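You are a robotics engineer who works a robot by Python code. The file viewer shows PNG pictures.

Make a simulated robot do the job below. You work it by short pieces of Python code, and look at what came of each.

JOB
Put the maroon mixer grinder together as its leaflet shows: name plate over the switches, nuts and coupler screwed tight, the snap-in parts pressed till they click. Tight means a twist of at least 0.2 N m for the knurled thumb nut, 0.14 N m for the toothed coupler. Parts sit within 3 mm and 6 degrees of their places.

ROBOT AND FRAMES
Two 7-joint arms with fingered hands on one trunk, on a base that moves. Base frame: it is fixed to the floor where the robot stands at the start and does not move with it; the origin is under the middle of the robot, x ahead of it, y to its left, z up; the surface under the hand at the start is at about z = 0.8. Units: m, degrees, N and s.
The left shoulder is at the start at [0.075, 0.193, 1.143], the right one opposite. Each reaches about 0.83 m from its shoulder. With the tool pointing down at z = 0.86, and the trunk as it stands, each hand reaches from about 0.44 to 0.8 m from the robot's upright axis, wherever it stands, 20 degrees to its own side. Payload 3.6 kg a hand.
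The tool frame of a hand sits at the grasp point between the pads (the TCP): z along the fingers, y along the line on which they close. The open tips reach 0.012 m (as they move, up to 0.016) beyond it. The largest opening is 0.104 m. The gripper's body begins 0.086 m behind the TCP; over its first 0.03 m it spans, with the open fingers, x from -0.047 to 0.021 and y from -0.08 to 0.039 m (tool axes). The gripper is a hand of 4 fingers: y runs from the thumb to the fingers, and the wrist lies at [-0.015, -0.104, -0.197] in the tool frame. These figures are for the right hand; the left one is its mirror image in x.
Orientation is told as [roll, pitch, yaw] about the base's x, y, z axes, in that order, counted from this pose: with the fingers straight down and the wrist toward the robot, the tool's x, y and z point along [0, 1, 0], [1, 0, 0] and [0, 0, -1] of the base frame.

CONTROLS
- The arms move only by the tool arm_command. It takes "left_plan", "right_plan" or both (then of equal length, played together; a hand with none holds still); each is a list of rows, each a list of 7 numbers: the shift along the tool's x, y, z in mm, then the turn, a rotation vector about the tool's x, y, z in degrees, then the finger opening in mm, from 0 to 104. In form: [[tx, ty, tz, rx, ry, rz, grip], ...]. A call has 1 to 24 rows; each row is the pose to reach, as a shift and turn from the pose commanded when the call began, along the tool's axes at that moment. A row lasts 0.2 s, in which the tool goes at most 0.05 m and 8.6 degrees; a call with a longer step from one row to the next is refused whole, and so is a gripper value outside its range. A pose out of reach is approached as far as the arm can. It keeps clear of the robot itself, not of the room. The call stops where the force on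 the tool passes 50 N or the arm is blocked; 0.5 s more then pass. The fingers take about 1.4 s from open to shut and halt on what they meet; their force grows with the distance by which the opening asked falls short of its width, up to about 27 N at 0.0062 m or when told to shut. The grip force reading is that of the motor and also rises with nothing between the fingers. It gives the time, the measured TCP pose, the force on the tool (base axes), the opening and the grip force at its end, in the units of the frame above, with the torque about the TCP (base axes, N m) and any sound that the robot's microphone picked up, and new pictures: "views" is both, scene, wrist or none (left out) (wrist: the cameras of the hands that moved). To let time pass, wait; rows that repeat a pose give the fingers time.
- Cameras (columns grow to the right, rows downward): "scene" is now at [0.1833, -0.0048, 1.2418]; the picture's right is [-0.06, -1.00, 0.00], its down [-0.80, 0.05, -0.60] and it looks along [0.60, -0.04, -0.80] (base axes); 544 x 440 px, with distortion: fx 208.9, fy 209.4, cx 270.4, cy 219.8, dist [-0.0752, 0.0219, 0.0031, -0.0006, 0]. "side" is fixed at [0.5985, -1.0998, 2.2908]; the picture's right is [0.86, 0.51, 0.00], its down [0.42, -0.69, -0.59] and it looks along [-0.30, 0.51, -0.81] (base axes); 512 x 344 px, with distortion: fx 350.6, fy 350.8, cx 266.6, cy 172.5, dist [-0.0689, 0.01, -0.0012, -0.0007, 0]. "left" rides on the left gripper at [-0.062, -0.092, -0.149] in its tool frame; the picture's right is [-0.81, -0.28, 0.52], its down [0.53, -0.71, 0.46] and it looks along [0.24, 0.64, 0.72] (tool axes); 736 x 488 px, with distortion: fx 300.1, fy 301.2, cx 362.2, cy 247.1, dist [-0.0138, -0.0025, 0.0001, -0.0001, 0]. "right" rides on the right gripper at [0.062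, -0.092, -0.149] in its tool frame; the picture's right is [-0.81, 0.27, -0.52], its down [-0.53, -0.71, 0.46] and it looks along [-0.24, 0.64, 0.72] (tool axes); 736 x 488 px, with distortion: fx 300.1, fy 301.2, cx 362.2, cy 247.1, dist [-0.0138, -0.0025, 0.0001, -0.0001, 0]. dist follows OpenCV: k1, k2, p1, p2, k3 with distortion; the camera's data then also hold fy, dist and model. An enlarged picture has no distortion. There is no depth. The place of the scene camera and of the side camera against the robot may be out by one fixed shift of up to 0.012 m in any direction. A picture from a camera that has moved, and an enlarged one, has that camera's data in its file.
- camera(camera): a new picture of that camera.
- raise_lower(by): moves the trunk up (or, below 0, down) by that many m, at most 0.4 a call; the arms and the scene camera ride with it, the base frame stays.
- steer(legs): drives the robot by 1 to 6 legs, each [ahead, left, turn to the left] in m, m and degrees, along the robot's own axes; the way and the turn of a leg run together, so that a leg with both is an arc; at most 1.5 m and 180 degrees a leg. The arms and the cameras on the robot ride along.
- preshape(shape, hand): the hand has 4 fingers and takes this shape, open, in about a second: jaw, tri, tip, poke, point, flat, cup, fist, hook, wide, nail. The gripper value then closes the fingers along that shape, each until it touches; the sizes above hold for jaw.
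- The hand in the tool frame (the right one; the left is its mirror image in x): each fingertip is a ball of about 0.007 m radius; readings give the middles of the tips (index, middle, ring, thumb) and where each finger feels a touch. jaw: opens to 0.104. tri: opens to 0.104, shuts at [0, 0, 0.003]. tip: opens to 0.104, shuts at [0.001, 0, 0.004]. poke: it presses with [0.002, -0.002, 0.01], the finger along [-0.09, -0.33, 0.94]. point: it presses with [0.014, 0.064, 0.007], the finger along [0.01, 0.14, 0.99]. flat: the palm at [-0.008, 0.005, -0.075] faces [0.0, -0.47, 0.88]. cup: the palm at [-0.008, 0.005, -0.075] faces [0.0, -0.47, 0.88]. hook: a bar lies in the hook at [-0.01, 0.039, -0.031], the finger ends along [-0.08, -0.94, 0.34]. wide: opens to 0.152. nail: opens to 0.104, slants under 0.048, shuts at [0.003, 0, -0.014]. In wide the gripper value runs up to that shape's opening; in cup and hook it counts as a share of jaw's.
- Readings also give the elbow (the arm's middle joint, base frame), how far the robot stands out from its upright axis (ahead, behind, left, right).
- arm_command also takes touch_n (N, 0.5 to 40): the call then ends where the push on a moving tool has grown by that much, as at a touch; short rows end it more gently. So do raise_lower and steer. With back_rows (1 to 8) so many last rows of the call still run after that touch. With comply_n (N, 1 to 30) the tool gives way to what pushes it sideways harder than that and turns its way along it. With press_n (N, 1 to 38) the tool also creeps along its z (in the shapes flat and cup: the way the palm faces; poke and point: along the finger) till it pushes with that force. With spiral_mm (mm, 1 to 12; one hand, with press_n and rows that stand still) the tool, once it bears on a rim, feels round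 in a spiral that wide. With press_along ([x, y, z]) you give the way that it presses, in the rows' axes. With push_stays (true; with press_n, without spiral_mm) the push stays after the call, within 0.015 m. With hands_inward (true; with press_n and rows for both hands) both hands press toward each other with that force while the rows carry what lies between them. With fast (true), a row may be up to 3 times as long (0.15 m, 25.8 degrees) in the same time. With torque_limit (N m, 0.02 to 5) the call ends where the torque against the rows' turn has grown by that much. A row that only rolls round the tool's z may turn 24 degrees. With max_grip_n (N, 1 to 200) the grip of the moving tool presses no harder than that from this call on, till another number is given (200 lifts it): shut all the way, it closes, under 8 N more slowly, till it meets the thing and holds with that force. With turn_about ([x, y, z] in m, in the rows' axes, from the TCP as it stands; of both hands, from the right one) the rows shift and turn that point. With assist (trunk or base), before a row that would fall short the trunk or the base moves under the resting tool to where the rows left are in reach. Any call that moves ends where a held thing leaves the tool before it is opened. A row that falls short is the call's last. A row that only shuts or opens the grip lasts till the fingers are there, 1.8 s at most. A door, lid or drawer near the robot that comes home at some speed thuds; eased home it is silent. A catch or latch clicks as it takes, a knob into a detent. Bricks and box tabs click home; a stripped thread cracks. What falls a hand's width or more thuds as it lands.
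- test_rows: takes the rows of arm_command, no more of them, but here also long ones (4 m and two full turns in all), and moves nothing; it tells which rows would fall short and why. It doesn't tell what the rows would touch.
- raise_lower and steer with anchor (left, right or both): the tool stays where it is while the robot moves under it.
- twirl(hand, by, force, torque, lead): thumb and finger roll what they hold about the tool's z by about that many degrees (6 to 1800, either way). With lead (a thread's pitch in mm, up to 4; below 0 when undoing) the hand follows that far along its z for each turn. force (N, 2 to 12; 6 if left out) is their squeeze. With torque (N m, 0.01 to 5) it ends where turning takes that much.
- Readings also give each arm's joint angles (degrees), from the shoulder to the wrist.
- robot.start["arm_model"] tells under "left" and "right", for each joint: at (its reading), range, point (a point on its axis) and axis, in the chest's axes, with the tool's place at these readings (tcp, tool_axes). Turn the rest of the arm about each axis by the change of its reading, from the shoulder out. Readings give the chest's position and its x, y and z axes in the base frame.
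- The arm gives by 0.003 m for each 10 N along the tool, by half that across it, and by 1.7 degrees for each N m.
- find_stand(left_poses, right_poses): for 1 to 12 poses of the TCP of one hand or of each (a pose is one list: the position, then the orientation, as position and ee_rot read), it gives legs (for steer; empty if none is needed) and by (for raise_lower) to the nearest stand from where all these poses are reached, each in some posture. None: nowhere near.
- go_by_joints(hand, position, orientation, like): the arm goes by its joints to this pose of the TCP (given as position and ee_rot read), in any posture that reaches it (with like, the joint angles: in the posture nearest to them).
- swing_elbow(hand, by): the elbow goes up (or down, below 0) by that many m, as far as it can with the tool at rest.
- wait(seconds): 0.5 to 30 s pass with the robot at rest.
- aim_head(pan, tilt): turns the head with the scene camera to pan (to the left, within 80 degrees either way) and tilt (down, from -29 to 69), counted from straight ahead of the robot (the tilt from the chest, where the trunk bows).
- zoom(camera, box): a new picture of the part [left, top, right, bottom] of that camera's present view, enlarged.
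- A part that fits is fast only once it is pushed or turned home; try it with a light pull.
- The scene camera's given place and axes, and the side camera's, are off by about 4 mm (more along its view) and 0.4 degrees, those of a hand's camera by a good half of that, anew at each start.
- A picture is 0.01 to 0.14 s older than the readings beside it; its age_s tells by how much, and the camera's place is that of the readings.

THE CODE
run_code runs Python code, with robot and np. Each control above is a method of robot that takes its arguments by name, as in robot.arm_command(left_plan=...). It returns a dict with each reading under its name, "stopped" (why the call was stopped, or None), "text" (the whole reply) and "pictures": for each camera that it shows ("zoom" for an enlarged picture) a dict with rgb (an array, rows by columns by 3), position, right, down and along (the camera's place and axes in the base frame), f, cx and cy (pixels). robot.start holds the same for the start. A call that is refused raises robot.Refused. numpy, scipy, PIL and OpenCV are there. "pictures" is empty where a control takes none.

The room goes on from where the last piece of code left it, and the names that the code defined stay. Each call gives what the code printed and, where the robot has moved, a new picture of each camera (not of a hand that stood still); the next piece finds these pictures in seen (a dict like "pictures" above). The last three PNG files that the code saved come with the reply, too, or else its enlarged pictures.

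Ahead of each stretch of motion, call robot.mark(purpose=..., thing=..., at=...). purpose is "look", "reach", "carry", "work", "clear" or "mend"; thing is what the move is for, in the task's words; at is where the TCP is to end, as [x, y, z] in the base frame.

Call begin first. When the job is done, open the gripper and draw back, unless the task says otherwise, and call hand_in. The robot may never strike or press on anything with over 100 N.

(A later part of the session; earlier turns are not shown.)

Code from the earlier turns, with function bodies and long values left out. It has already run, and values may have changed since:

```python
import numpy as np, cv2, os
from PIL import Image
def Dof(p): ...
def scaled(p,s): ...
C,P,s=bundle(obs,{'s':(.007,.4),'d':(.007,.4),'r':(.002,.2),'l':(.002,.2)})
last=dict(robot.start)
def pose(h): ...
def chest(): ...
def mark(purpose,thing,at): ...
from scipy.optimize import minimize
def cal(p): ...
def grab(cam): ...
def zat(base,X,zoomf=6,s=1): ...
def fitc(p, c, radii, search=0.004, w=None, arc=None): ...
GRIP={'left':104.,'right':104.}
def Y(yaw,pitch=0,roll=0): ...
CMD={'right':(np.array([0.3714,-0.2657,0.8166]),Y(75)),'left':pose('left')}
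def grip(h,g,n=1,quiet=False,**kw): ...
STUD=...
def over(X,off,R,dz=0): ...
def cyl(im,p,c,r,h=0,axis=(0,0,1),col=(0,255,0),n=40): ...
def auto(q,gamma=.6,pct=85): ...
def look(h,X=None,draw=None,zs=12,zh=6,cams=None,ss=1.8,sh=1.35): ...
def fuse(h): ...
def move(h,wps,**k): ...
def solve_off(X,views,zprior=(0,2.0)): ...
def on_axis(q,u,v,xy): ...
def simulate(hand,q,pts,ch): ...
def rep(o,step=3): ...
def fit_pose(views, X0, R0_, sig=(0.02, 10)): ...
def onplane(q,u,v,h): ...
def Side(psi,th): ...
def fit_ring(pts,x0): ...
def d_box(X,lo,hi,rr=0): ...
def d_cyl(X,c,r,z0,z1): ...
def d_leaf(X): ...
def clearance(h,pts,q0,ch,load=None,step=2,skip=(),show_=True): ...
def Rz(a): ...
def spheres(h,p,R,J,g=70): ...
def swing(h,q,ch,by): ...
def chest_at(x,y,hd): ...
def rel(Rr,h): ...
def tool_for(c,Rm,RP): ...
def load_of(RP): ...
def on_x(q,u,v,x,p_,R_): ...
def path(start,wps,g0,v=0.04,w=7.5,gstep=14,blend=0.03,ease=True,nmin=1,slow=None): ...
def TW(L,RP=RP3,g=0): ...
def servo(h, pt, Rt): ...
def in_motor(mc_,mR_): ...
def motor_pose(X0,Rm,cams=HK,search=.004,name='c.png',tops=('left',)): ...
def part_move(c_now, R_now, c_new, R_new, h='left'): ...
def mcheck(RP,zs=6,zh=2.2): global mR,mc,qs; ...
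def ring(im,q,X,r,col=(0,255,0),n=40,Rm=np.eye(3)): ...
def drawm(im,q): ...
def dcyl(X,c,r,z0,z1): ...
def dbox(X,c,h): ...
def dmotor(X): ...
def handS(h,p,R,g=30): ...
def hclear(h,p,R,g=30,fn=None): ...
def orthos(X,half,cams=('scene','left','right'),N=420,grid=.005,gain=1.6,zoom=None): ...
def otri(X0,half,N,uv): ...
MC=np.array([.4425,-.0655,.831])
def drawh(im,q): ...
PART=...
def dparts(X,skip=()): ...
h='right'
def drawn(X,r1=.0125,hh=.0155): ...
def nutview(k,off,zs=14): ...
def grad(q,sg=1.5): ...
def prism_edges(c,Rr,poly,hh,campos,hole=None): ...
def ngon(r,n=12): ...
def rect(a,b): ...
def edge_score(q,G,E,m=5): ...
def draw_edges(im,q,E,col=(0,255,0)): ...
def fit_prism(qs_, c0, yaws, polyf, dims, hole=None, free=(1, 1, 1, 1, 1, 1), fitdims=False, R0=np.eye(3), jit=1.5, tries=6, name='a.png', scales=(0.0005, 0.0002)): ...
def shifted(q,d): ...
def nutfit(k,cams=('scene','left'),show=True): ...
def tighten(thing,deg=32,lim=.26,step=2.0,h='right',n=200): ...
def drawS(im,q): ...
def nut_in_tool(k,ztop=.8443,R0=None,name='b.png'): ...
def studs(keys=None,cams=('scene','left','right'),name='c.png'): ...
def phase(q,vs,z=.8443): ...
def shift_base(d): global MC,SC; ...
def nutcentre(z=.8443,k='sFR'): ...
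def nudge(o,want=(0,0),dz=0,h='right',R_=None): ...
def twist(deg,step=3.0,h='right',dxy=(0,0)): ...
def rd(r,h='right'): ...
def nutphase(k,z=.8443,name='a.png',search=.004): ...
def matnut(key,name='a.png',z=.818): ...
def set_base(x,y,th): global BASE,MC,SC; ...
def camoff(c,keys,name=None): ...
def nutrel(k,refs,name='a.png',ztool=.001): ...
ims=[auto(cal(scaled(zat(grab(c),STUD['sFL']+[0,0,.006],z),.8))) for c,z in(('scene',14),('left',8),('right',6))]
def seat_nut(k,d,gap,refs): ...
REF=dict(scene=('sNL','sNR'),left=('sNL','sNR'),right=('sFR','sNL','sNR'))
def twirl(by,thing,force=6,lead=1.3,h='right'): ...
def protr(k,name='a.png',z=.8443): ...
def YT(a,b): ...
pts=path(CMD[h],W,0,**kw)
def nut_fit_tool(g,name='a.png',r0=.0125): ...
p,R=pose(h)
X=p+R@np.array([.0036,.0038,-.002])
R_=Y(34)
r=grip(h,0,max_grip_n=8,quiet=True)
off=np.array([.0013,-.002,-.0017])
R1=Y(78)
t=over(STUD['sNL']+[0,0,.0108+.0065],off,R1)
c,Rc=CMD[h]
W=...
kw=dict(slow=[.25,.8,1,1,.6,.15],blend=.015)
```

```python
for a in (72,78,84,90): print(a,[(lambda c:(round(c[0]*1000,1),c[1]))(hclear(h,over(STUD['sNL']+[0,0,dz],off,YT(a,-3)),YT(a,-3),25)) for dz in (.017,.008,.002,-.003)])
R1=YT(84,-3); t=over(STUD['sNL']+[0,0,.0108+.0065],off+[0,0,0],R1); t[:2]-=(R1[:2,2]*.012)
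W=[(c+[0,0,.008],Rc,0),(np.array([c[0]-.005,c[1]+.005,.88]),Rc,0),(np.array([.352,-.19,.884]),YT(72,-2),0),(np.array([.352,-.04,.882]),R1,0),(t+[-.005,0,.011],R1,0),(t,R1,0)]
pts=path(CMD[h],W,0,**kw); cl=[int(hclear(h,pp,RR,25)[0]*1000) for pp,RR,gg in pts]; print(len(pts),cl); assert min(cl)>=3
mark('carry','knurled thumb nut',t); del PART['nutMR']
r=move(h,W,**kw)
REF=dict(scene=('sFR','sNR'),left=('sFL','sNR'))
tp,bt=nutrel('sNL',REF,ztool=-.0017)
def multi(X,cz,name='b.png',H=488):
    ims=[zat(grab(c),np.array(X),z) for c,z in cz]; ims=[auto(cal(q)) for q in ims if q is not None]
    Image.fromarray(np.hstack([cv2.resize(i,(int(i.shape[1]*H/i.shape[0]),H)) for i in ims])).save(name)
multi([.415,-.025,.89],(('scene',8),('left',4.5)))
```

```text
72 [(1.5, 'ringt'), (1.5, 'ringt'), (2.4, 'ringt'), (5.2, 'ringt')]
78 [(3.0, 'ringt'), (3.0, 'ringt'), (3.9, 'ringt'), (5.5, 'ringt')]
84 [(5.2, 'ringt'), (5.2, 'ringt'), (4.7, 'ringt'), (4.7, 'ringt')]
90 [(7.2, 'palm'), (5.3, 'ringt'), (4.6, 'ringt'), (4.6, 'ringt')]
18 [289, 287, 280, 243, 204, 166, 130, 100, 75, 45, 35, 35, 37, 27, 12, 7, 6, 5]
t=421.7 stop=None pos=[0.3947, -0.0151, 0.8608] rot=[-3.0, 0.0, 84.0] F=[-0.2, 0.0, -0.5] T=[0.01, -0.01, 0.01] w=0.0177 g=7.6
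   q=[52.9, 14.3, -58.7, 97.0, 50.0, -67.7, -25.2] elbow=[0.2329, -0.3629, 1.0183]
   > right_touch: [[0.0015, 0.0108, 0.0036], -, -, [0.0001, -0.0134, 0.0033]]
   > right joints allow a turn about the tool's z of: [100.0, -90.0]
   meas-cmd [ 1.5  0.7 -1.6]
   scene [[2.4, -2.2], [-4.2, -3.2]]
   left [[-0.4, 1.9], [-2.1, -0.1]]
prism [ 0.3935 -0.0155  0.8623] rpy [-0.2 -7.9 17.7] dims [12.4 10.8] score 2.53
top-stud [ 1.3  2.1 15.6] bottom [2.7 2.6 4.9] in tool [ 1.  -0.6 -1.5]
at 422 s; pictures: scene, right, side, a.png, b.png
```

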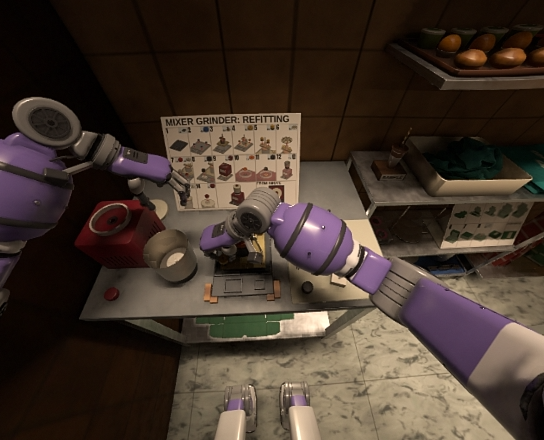

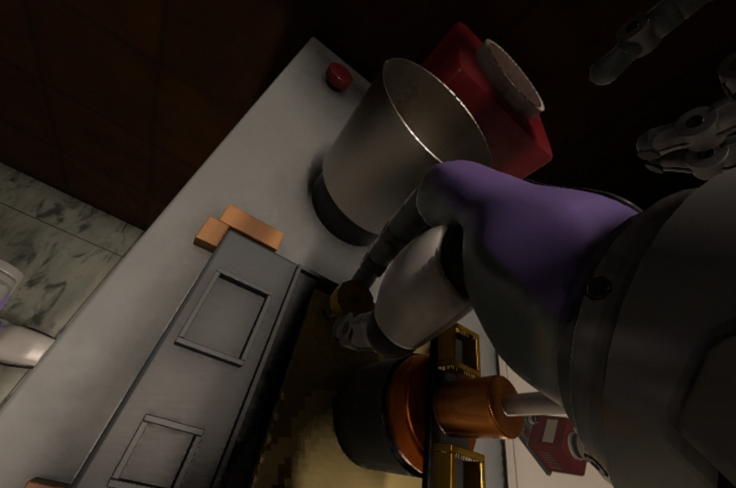

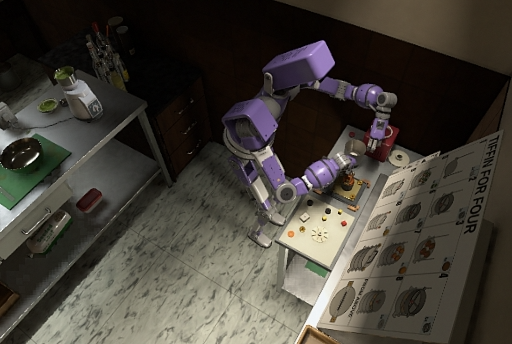

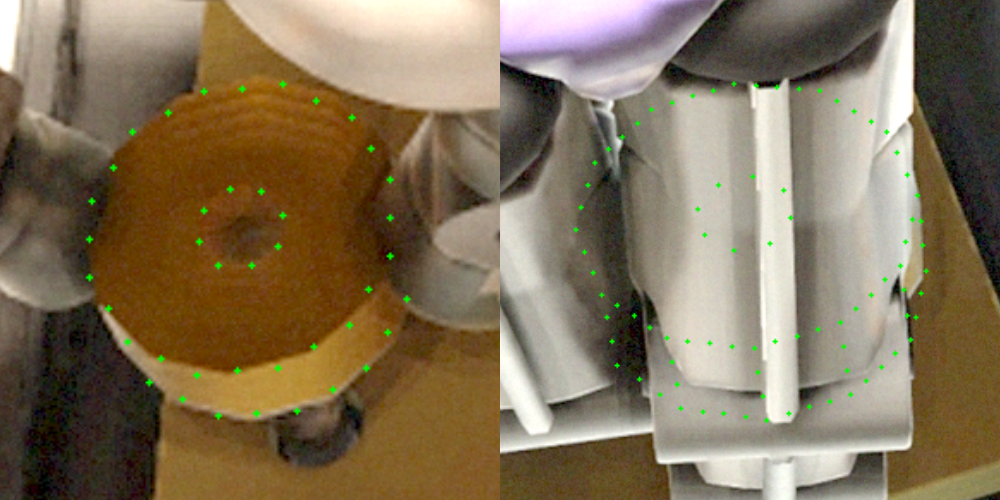

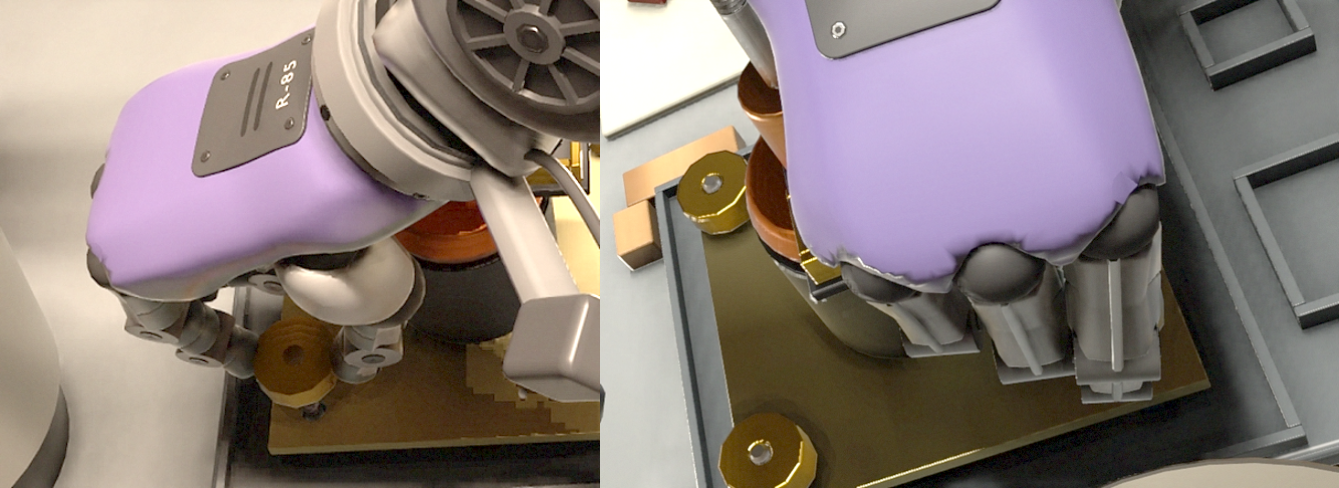

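```python
p,R=pose(h); S=STUD['sNL']; X=p+R@off
def d(im,q):
    cyl(im,q,X,.0124,.0108,axis=-R[:,2]); cyl(im,q,X,.0034,n=12)
    cyl(im,q,[S[0],S[1],.830],.003,col=(255,0,0),n=24); cyl(im,q,[S[0],S[1],.836],.003,col=(255,0,0),n=24)
    cyl(im,q,[*(MC+Rz(BASE[2])@np.array([-.049,.049,0]))[:2],.830],.0042,col=(0,255,255),n=24)
print(np.round((X-S)*1000,1))
qs=[]
for c,z,s,n in(('scene',16,1.8,'a.png'),('right',7,1.35,'b.png')):
    q=cal(scaled(zat(grab(c),S,z),s)); im=np.clip(255*(q['rgb']/max(1,np.percentile(q['rgb'],97)))**.6,0,255).astype(np.uint8); d(im,q); Image.fromarray(im).save(n); qs.append(q)
```

```text
[ 0.9  0.7 15.7]
at 422 s; pictures: a.png, b.png
```

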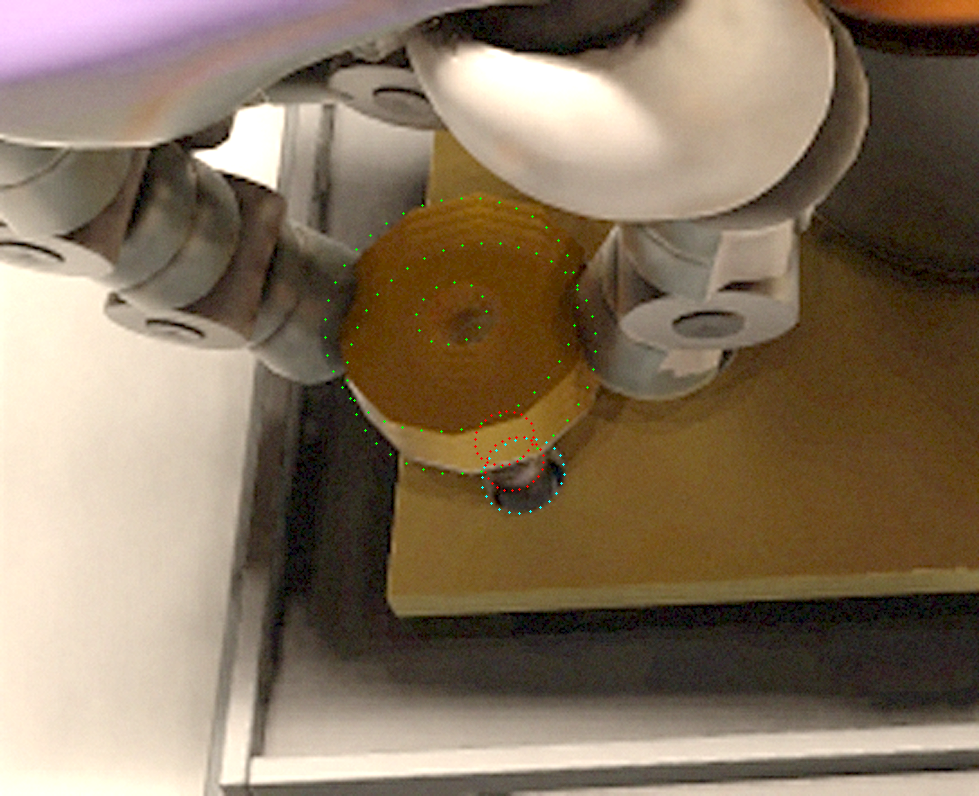

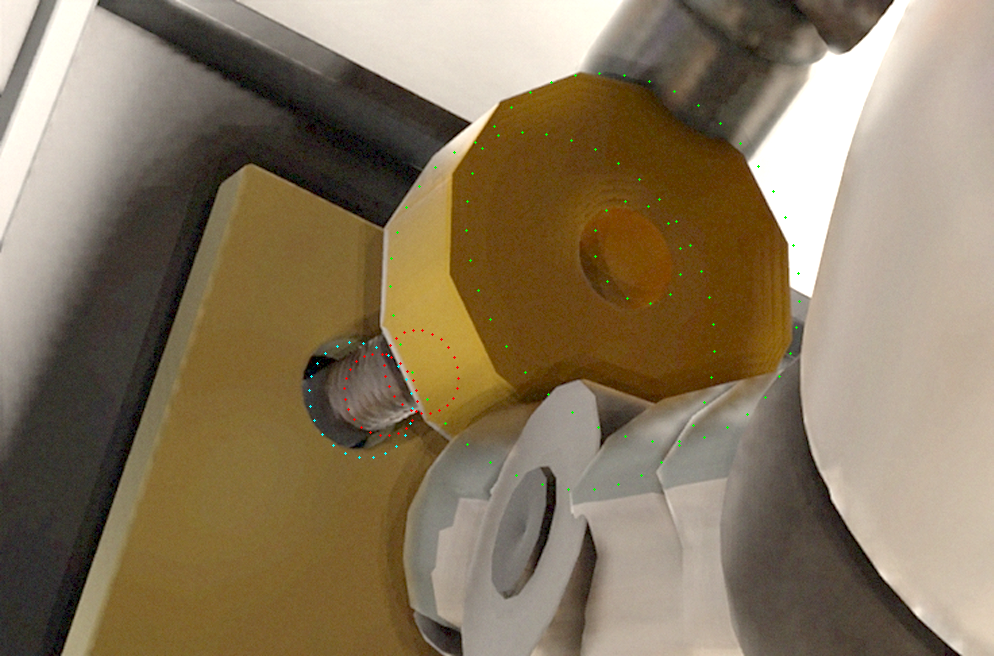

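```python
dx=solve_off(X,[(qs[0],7,-2),(qs[1],-6,10)],(0,1.5))
top_=X+dx; bot=top_+R[:,2]*.0135-S; print(np.round(bot*1000,1))
c,Rc=CMD[h]; c0=c+[-bot[0],-bot[1],0]; drop=top_[2]-(S[2]+.0022)
mark('carry','knurled thumb nut',c0-[0,0,drop])
r=move(h,[(c0-[0,0,.0005],Rc,0),(c0-[0,0,drop+.0015],Rc,0)],v=.003,blend=.0005,touch_n=4.5)
p,R=pose(h); X=p+R@off; print(np.round((X-S)*1000,1))
qs=[]
for c,z,s,n in(('scene',16,1.4,'a.png'),('right',7,1.1,'b.png')):
    q=cal(scaled(zat(grab(c),S,z),s)); im=np.clip(255*(q['rgb']/max(1,np.percentile(q['rgb'],97)))**.6,0,255).astype(np.uint8); d(im,q); Image.fromarray(im).save(n); qs.append(q)
```

```text
offset mm [ 0.08 -0.67 -0.2 ] res [ 0.02  0.2   0.21  0.03 -0.04]
[ 1.7 -0.   2. ]
t=423.3 stop=None pos=[0.3935, -0.0151, 0.8457] rot=[-3.0, 0.0, 83.9] F=[2.5, -0.5, -0.5] T=[0.05, -0.03, -0.02] w=0.0171 g=7.9
   q=[51.8, 14.1, -59.3, 95.3, 49.3, -65.7, -26.3] elbow=[0.231, -0.3615, 1.014]
   > right_touch: [[0.001, 0.0115, 0.0035], -, -, [-0.0006, -0.0125, 0.0025]]
   > right joints allow a turn about the tool's z of: [100.0, -90.0]
   meas-cmd [ 1.7  0.5 -1.5]
[-0.3  0.7  0.6]
at 423 s; pictures: scene, right, side, a.png, b.png
```

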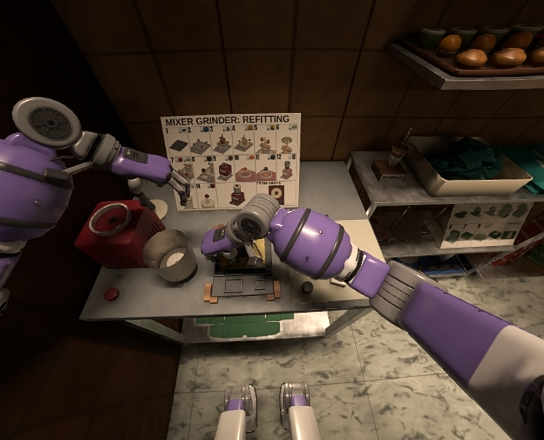

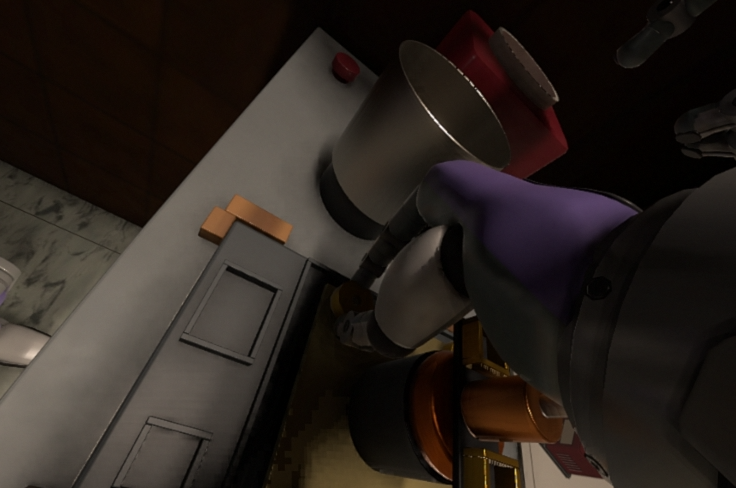

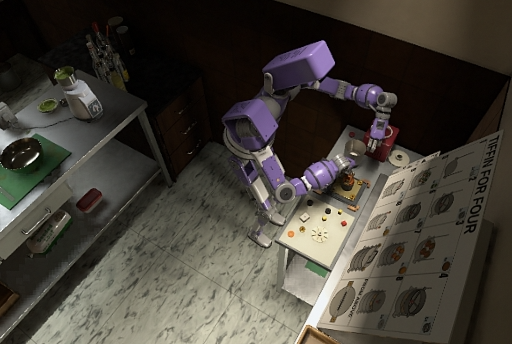

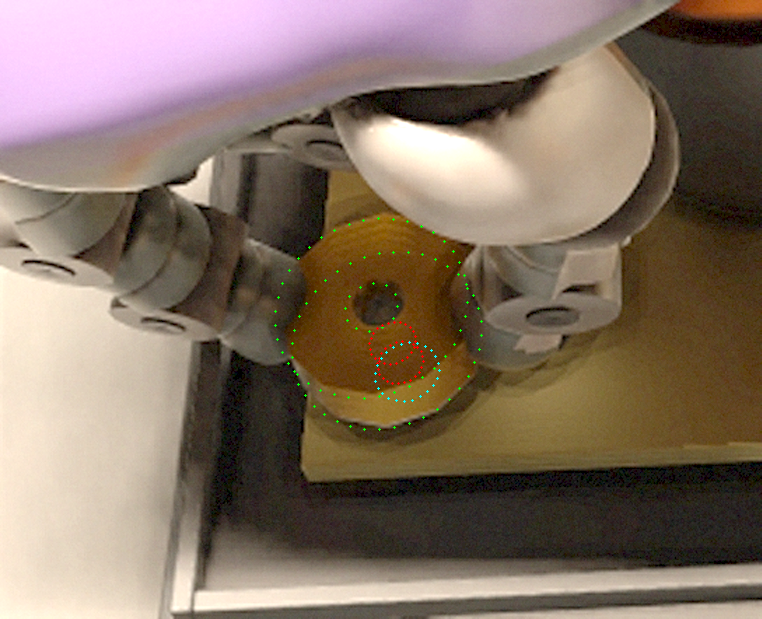

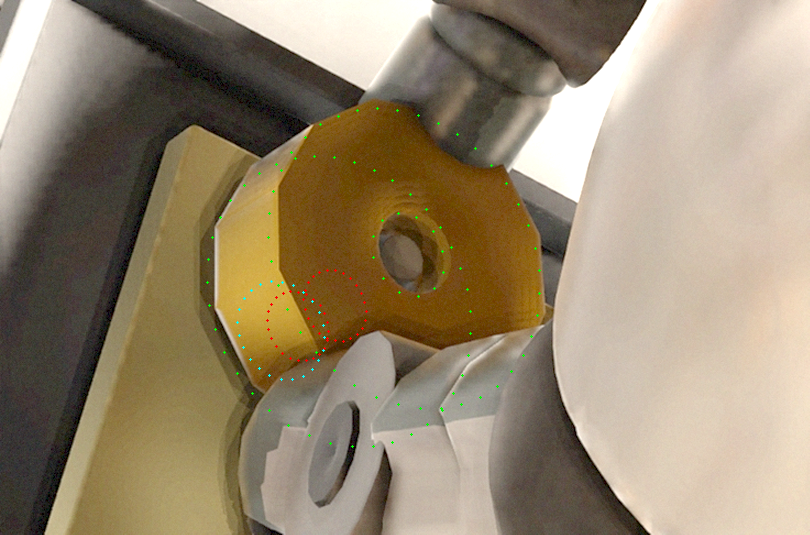

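```python
c,Rc=CMD[h]; d_=R@np.array([0,-.0013,0])+[.0006,0,0]; d_[2]=.0003
mark('work','knurled thumb nut',c+d_)
r=move(h,[(c+d_,Rc,29)],v=.004,gstep=40,max_grip_n=200); print(r['right_fingertips'])
r=twirl(1200,'knurled thumb nut',force=7,lead=1.25)
def gview(X,z=7,name='a.png',cam='right',s=1.0):
    q=cal(scaled(zat(grab(cam),np.array(X),z),s)); im=np.clip(255*(q['rgb']/max(1,np.percentile(q['rgb'],97)))**.6,0,255).astype(np.uint8); Image.fromarray(im).save(name); return q
o,ph=protr('sNL',name='b.png')
```

```text
t=424.0 stop=None pos=[0.3934, -0.0159, 0.8455] rot=[-2.9, 0.0, 83.9] F=[0.2, 0.2, 0.0] T=[-0.04, 0.01, 0.03] w=0.0181 g=0.0
   q=[51.8, 14.3, -59.3, 95.3, 49.4, -65.7, -26.4] elbow=[0.2291, -0.3613, 1.0129]
   > right_touch: [[0.0004, 0.0114, 0.0042], -, -, -]
   > right joints allow a turn about the tool's z of: [100.0, -90.0]
   meas-cmd [ 0.8  0.9 -1.7]
[[0.0009, 0.0158, 0.0045], [-0.008, -0.0027, -0.0587], [-0.0256, -0.0044, -0.0656], [-0.0013, -0.0191, 0.0032]]
t=485.5 stop=None pos=[0.3928, -0.0164, 0.8425] rot=[-3.1, 0.0, 84.0] F=[0.0, 0.5, 0.5] T=[0.0, -0.03, -0.04] w=0.0278 g=0.1
   q=[51.6, 14.2, -59.4, 94.8, 49.3, -65.2, -26.8] elbow=[0.2266, -0.3619, 1.0116]
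   > fingers rolled: 1191.0
   > strokes: 30
[[0.0057, 0.019, 0.0039], [-0.0081, -0.003, -0.0503], [-0.0248, -0.0065, -0.0583], [-0.0062, -0.0211, 0.0028]]
stud stands out 2.2 in tool [ 0.5 -0.7 -1.8] phase 4.5 r 12.86
at 486 s; pictures: scene, right, side, b.png
```

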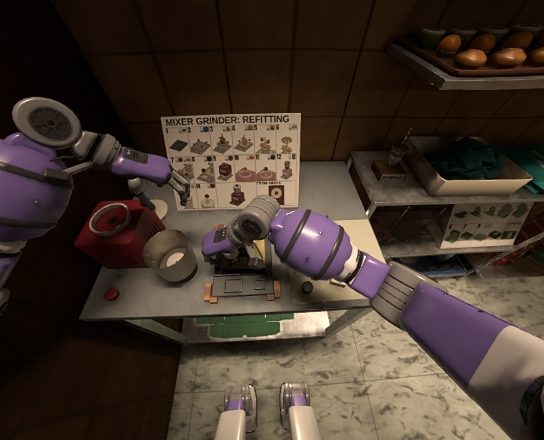

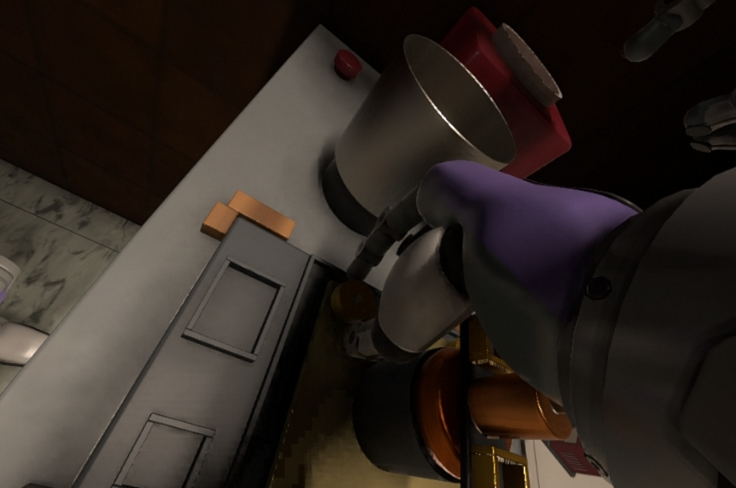

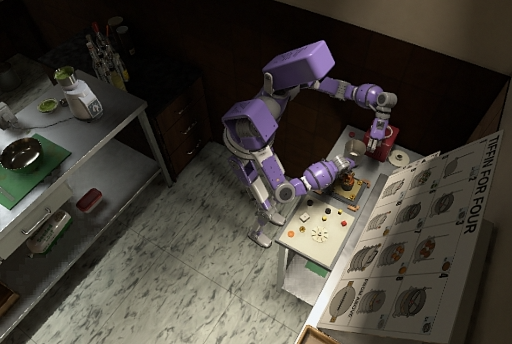

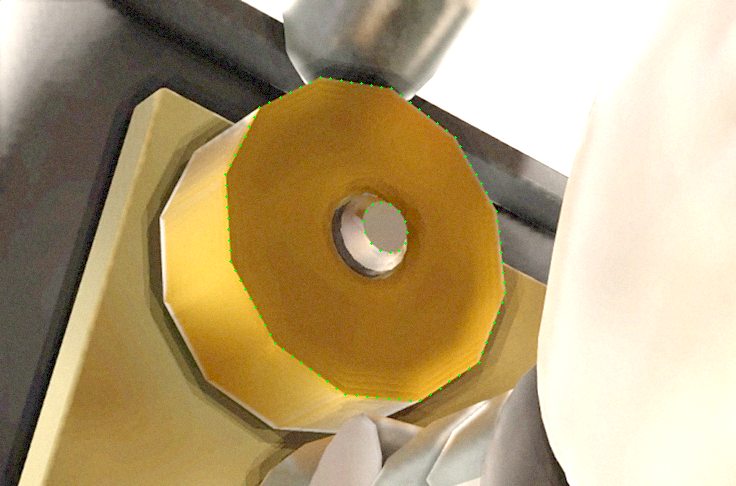

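```python
r=twirl(480,'knurled thumb nut',force=12,lead=0)
o,ph=protr('sNL',name='b.png')
```

```text
t=494.8 stop=it turns too hard, or the strokes slip, at about 0.21 N m pos=[0.3926, -0.0164, 0.8421] rot=[-2.9, -0.1, 83.9] F=[-1.2, -1.3, 0.4] T=[-0.02, 0.01, -0.04] w=0.0304 g=0.1
   q=[51.5, 14.2, -59.4, 94.7, 49.3, -65.1, -26.9] elbow=[0.2266, -0.3619, 1.0116]
   > fingers rolled: 78.0
   > strokes: 3
   > stopped: it turns too hard, or the strokes slip, at about 0.21 N m
[[-0.0005, 0.0216, 0.0041], [-0.0081, -0.003, -0.0503], [-0.0247, -0.0061, -0.0578], [-0.0003, -0.0231, 0.0028]]
stud stands out 2.2 in tool [ 0.3 -0.8 -2.2] phase 28.0 r 12.87
at 495 s; pictures: scene, side, b.png
```

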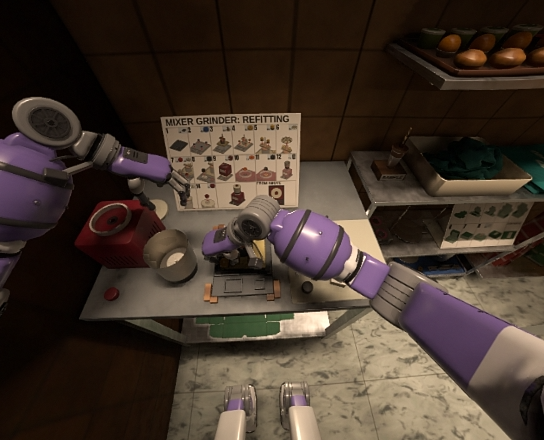

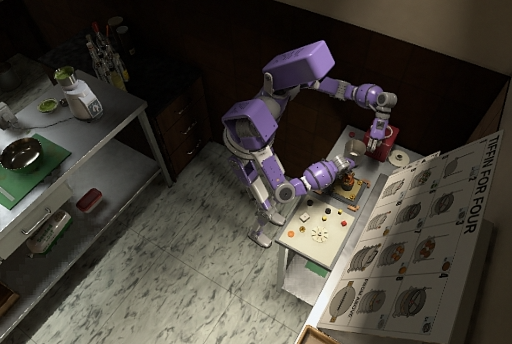

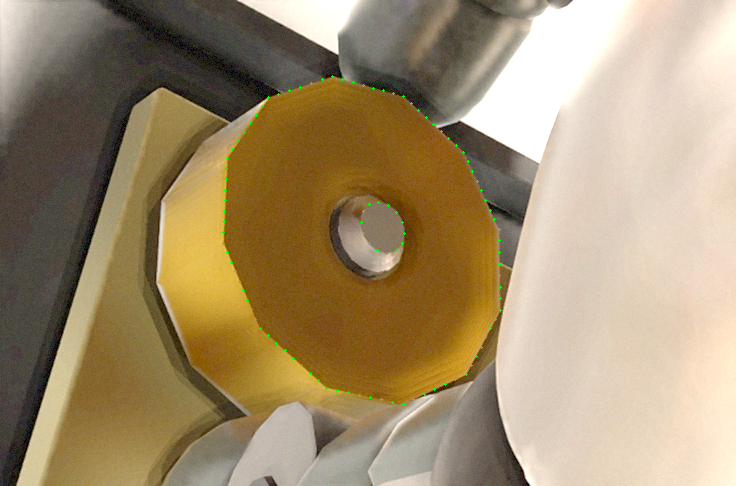

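```python
PH={'sNL':28.0,'sFL':28.1}
def polyfit(cam,g,z=14,r0=.0126):
    q=cal(zat(grab(cam),np.array(g),z)); X=fitc(q,np.array(g),[.0123,.0034],.004); G=grad(q,2.0); best_=[]
    for ph in np.arange(0,30,3.):
        f=lambda x:-edge_score(q,G,prism_edges(X+[x[0]/1000,x[1]/1000,0],Rz(ph+x[2]),ngon(r0+x[3]/1000),0,q['position']),m=8)
        s=minimize(f,[0,0,0,0],method='Nelder-Mead',options=dict(xatol=.02,fatol=1e-5,maxfev=200,initial_simplex=[[0,0,0,0],[.4,0,0,0],[0,.4,0,0],[0,0,1.5,0],[0,0,0,.2]])); best_.append((s.fun,ph+s.x[2],s.x))
    f,ph,d=min(best_,key=lambda a:a[0]); X=X+[d[0]/1000,d[1]/1000,0]; print(cam,X,'phase',round(ph%30,1),'r',round(r0*1000+d[3],2)); return X,ph%30
X,ph=polyfit('left',[*P['nutN'][:2],.8205],9)
a0=(ph+15)%30; a0+=30*np.round((146-a0)/30); a0=float(np.clip(a0,138,155)); print(a0)
c,Rc=CMD[h]; R_=Y(a0); t=np.array([*P['nutN'][:2],.8190])-R_@np.array([.001,-.0005,0])
W=[(c+[-.004,0,.024],Rc,33),(np.array([.355,-.04,.885]),Rc,35),(np.array([.352,-.2,.888]),Y(112),36),(np.array([t[0],t[1],.88]),R_,36),(t+[0,0,.014],R_,36),(t,R_,36)]
kw=dict(slow=[.4,.8,1,1,.6,.3],blend=.015)
pts=path(CMD[h],W,GRIP[h],**kw); cl=[int(hclear(h,pp,RR,gg)[0]*1000) for pp,RR,gg in pts]; print(len(pts),cl)
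o2=clearance(h,pts,np.array(last['right_joint angles']),chest(),show_=False,skip=('motor',)); print(np.round(o2[-1][0]),o2[-1][3][3])
print(hclear(h,t,R_,36,lambda X:dparts(X,('nutN',))))
assert min(cl)>=2
mark('reach','knurled thumb nut',t)
r=move(h,W,hold=1,**kw)
P['nutN'][2]=.8205
o,ph=nut_fit_tool(P['nutN']); print(r['right_fingertips'])
o_=studs(cams=('scene','left'),name='b.png')
```

```text
left [ 0.3556 -0.3836  0.8205] phase 7.7 r 13.12
142.68198491647018
17 [6, 8, 27, 37, 38, 44, 53, 76, 105, 137, 172, 208, 234, 233, 232, 232, 232]
  min: wall/pip@0 334, back/wrist@15 374, leaf/ringf@0 197, housing/pip@0 166, jar/pip@0 25, table/pip@16 38, trunk/@0 153 | margin 16 err 0.0
[  54.   50.  -55.   83.   92.  -95. -119.] [ 0.1875 -0.5321  1.0949]
(0.006395958481867478, 'dip')
t=498.6 stop=None pos=[0.3585, -0.3828, 0.8202] rot=[-0.1, 0.3, 142.6] F=[-0.4, -0.3, 1.5] T=[-0.01, 0.01, -0.04] w=0.0365 g=0.1
   q=[53.2, 49.3, -52.5, 82.5, 90.8, -96.0, -119.1] elbow=[0.1855, -0.5277, 1.0921]
   > right joints allow a turn about the tool's z of: [90.0, -90.0]
   meas-cmd [2.2 0.8 1.2]
nut in tool [ 1.4  1.4 -0.3] phase 15.6
[[-0.0005, 0.0258, 0.0038], [-0.0083, -0.0031, -0.0466], [-0.0244, -0.0071, -0.0545], [-0.0001, -0.0253, 0.0034]]
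scene {'sFL': (-0.9, -2.9), 'sFR': (-0.3, -0.5), 'sNL': (-0.3, -0.3), 'sNR': (-0.4, -0.5)}
left {'sFL': (-0.4, 1.8), 'sFR': (0.0, 1.4), 'sNL': (-0.5, 1.5), 'sNR': (-0.4, 1.6)}
at 499 s; pictures: scene, right, side, a.png, b.png
```

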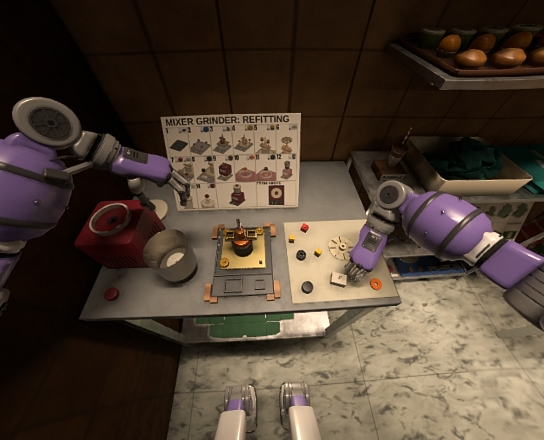

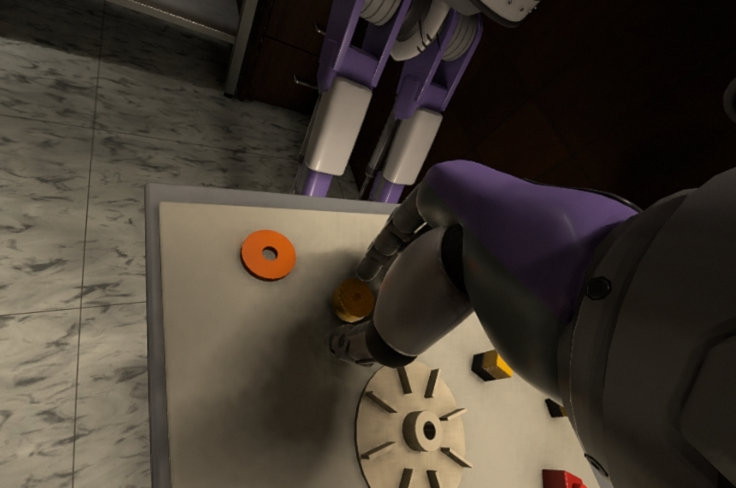

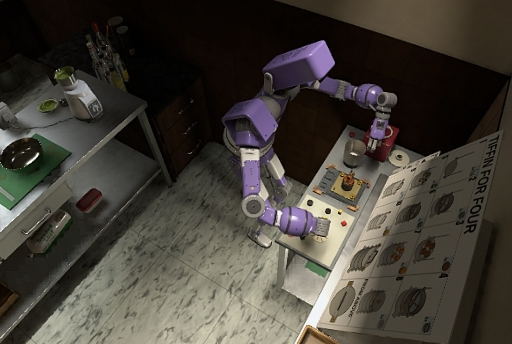

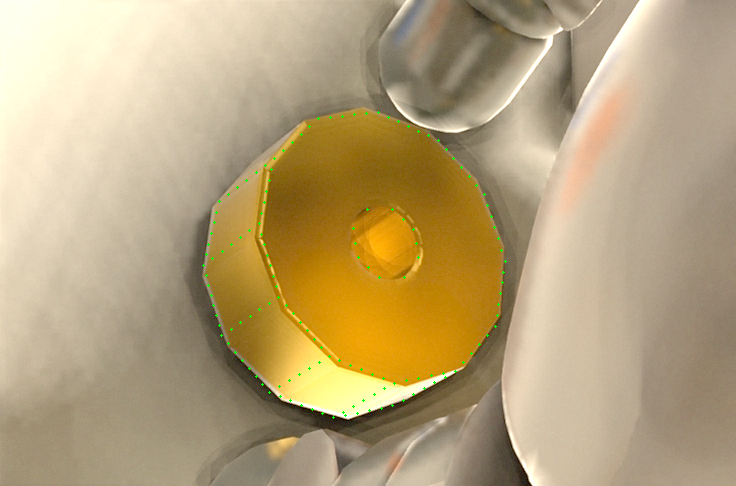

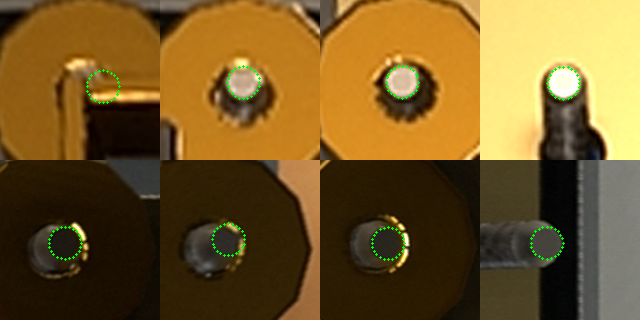

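```python
r=grip(h,0,max_grip_n=8,quiet=True); rd(r)
o,ph=nut_fit_tool(P['nutN'])
ym=(r['right_fingertips'][0][1]+r['right_fingertips'][3][1])/2
k_=(o[1]-ym)/(0.092/0.149); off=np.array([o[0]+k_*.062/.149,ym,o[2]-k_]); print('off',np.round(off*1000,1))
if r['right_width']>.012 and abs(off[0]-.0012)<.002:
    R1=YT(150,-2); t=over(STUD['sNR']+[0,0,.0108+.0065],off,R1); c,Rc=CMD[h]
    W=[(c+[0,0,.008],Rc,0),(np.array([c[0],c[1]+.005,.88]),Rc,0),(np.array([.375,-.16,.882]),R1,0),(t+[-.003,-.004,.011],R1,0),(t,R1,0)]
    kw=dict(slow=[.25,.8,1,.6,.15],blend=.015)
    pts=path(CMD[h],W,0,**kw); cl=[int(hclear(h,pp,RR,25)[0]*1000) for pp,RR,gg in pts]; print(len(pts),cl); assert min(cl)>=3
    mark('carry','knurled thumb nut',t); del PART['nutN']
    r=move(h,W,hold=1,**kw)
    REF=dict(scene=('sNL',),left=('sFL','sNL'))
    tp,bt=nutrel('sNR',REF,ztool=off[2],name='b.png')
    multi(STUD['sNR']+[0,0,.005],(('scene',14),('left',8),('right',6)),name='c.png',H=400)
```

```text
t 500.1 stop None pos [ 0.3586 -0.383   0.8203] yaw 142.3 Ftool [-0.1  0.4  0.2] Tz -0.03 w 0.0204 g 7.9
   tips [-0.0007, 0.0175, 0.0037] [0.0001, -0.0172, 0.0031] touch [[0.0002, 0.0122, 0.0038], None, None, [0.0008, -0.0112, 0.0026]] 
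nut in tool [ 1.5  0.7 -0.2] phase 4.3
off [ 1.8  0.2 -1. ]
14 [232, 230, 228, 197, 163, 129, 97, 69, 42, 27, 19, 16, 14, 12]
t=503.2 stop=None pos=[0.3937, -0.1134, 0.8641] rot=[-1.9, 0.1, 149.7] F=[-0.1, 0.2, -0.8] T=[-0.02, -0.03, -0.03] w=0.0204 g=8.4
   q=[66.3, 15.0, -61.1, 76.1, 84.5, -97.0, -97.7] elbow=[0.2813, -0.3642, 1.0663]
   > right_touch: [[0.0001, 0.0125, 0.0045], -, -, [0.0011, -0.0102, 0.0026]]
   > right joints allow a turn about the tool's z of: [200.0, -100.0]
   meas-cmd [0.2 0.7 1.1]
   scene [[-0.2, -0.3]]
   left [[-0.4, 1.9], [-0.5, 1.6]]
prism [ 0.392  -0.1164  0.8655] rpy [ 2.2 -0.5 21.1] dims [12.4 10.8] score 2.59
top-stud [-0.4 -0.8 18.8] bottom [-0.4 -0.3  8.1] in tool [ 3.4 -0.1 -1.6]
at 503 s; pictures: scene, right, side, a.png, b.png, c.png
```

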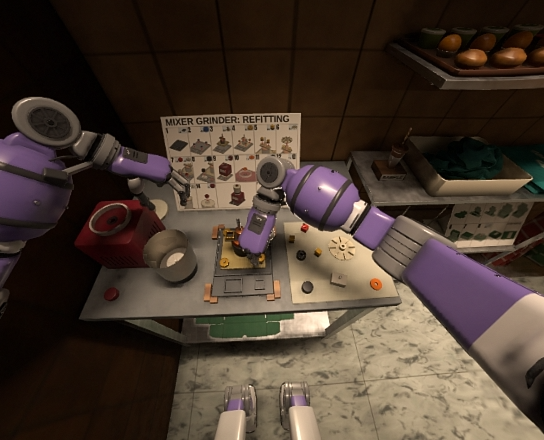

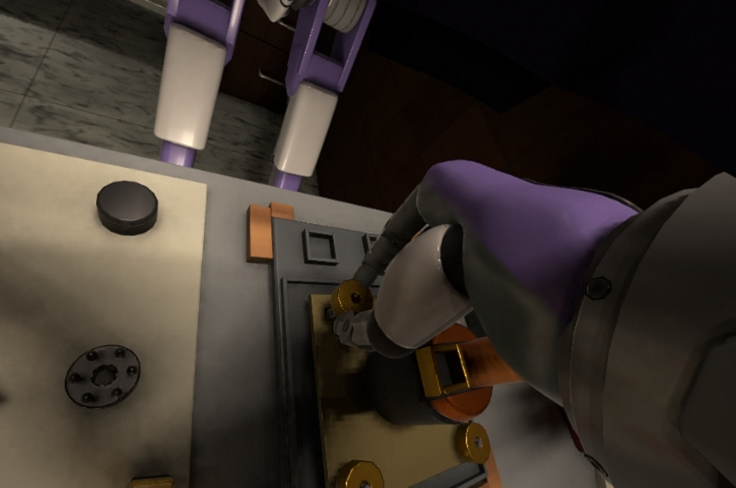

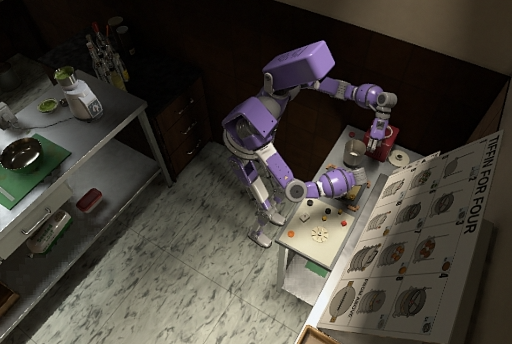

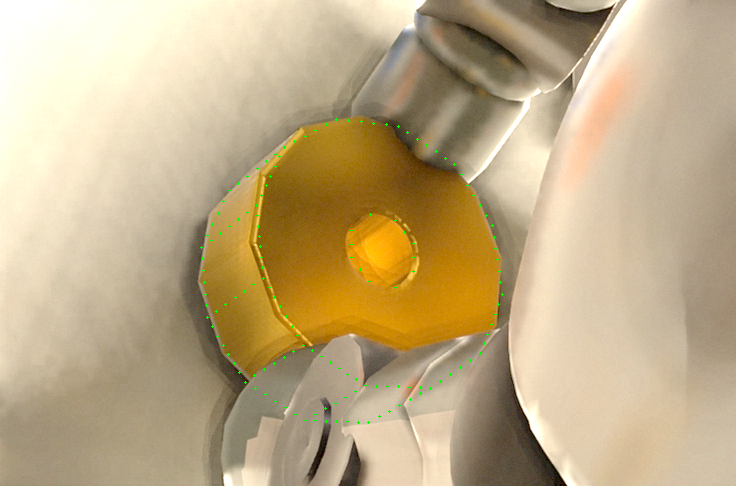

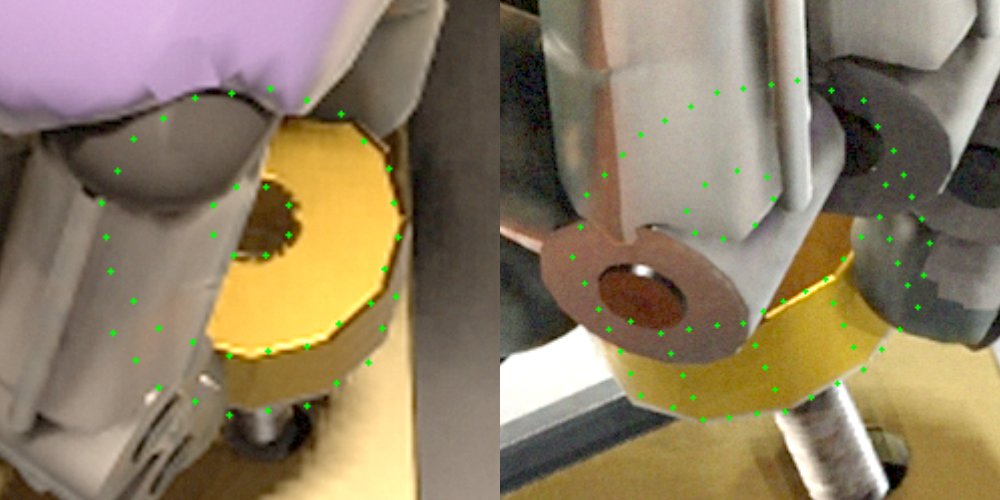

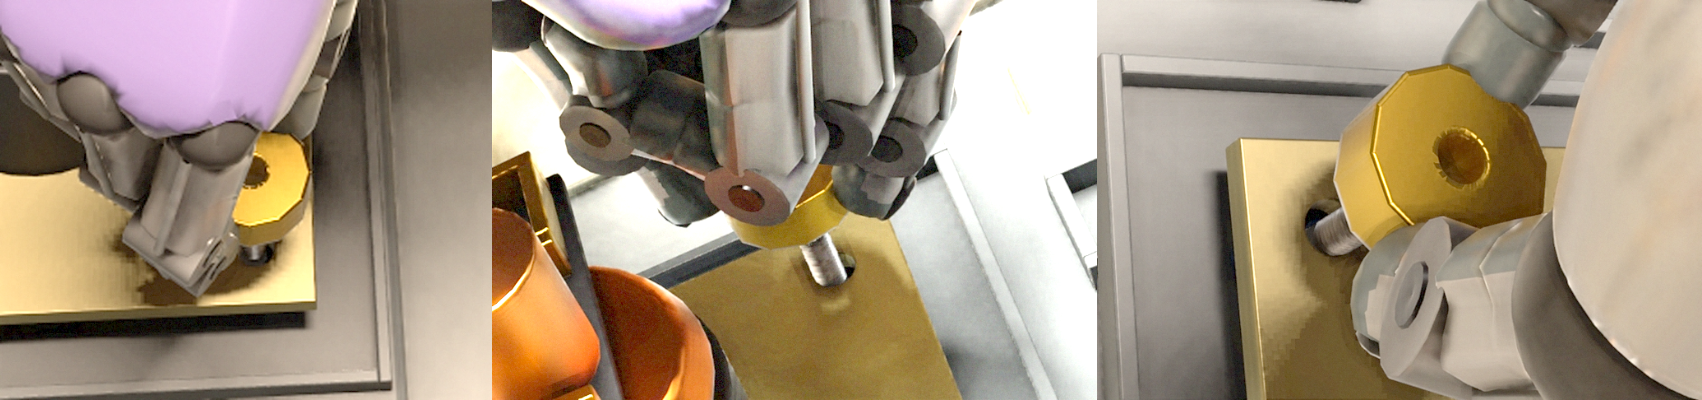

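```python
c,Rc=CMD[h]; c0=c+[.0004,.0007,0]; drop=tp[2]-.0022
mark('carry','knurled thumb nut',c0-[0,0,drop])
r=move(h,[(c0-[0,0,.002],Rc,0),(c0-[0,0,drop+.001],Rc,0)],v=.0035,blend=.001,touch_n=4.5)
multi(STUD['sNR']+[0,0,.0],(('scene',14),('left',8),('right',6)),name='c.png',H=400)
```

```text
t=505.0 stop=None pos=[0.3933, -0.1135, 0.8465] rot=[-2.1, 0.0, 149.8] F=[-0.4, 0.8, 2.9] T=[-0.01, -0.01, 0.0] w=0.0191 g=7.7
   q=[65.2, 14.4, -61.7, 73.7, 83.4, -95.5, -100.0] elbow=[0.2792, -0.3629, 1.0603]
   > right_touch: [[0.0011, 0.0127, 0.0032], -, -, [-0.0009, -0.0116, 0.0024]]
   > right joints allow a turn about the tool's z of: [180.0, -100.0]
   meas-cmd [-0.6 -0.3  0.8]
at 505 s; pictures: scene, right, side, c.png
```

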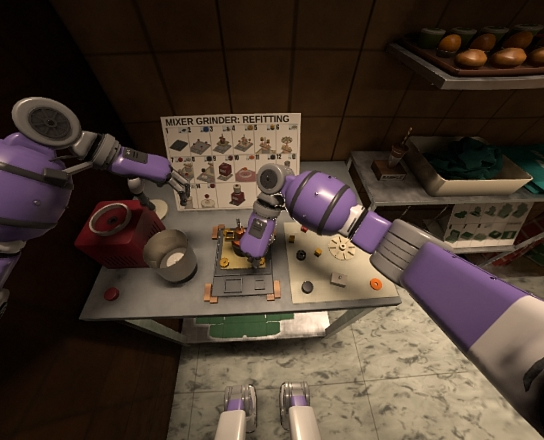

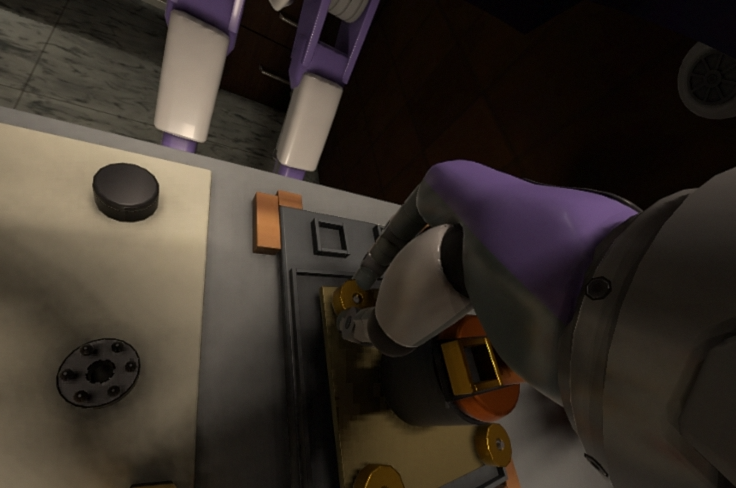

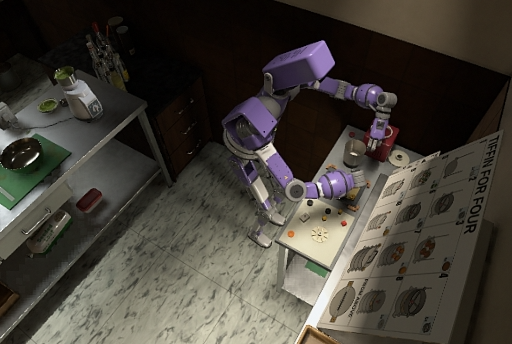

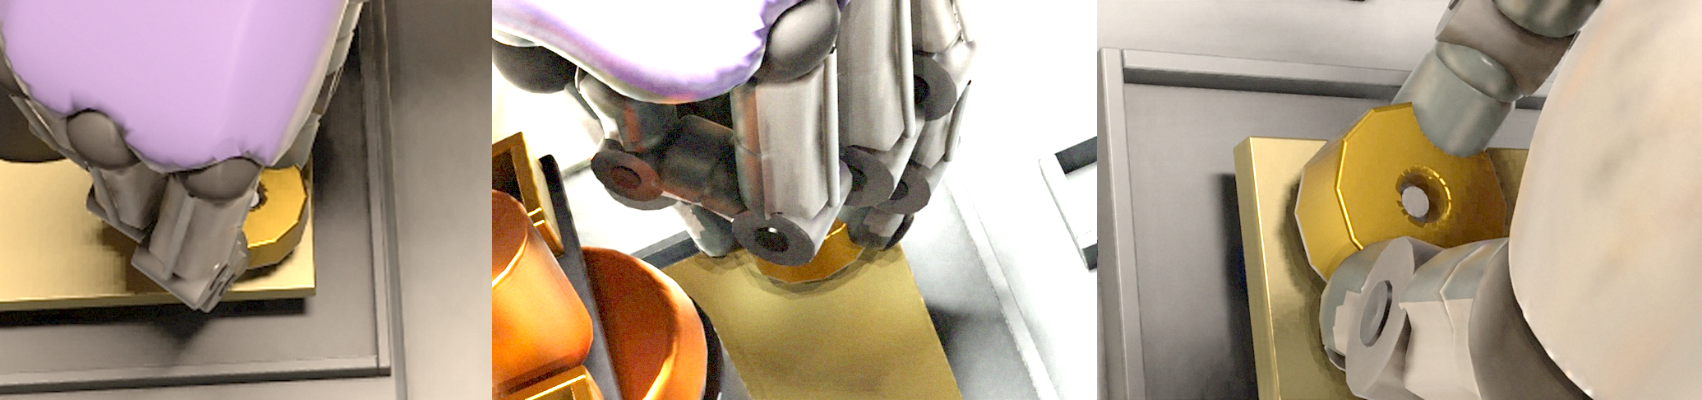

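```python
o,ph=nut_fit_tool(np.array([*STUD['sNR'][:2],.8485])); print(last['right_fingertips'])
```

```text
nut in tool [ 0.2  1.  -2. ] phase 21.7
[[0.0013, 0.0143, 0.0033], [-0.0077, -0.0034, -0.058], [-0.0245, -0.0048, -0.0655], [-0.0002, -0.0141, 0.0022]]
at 505 s; pictures: a.png
```

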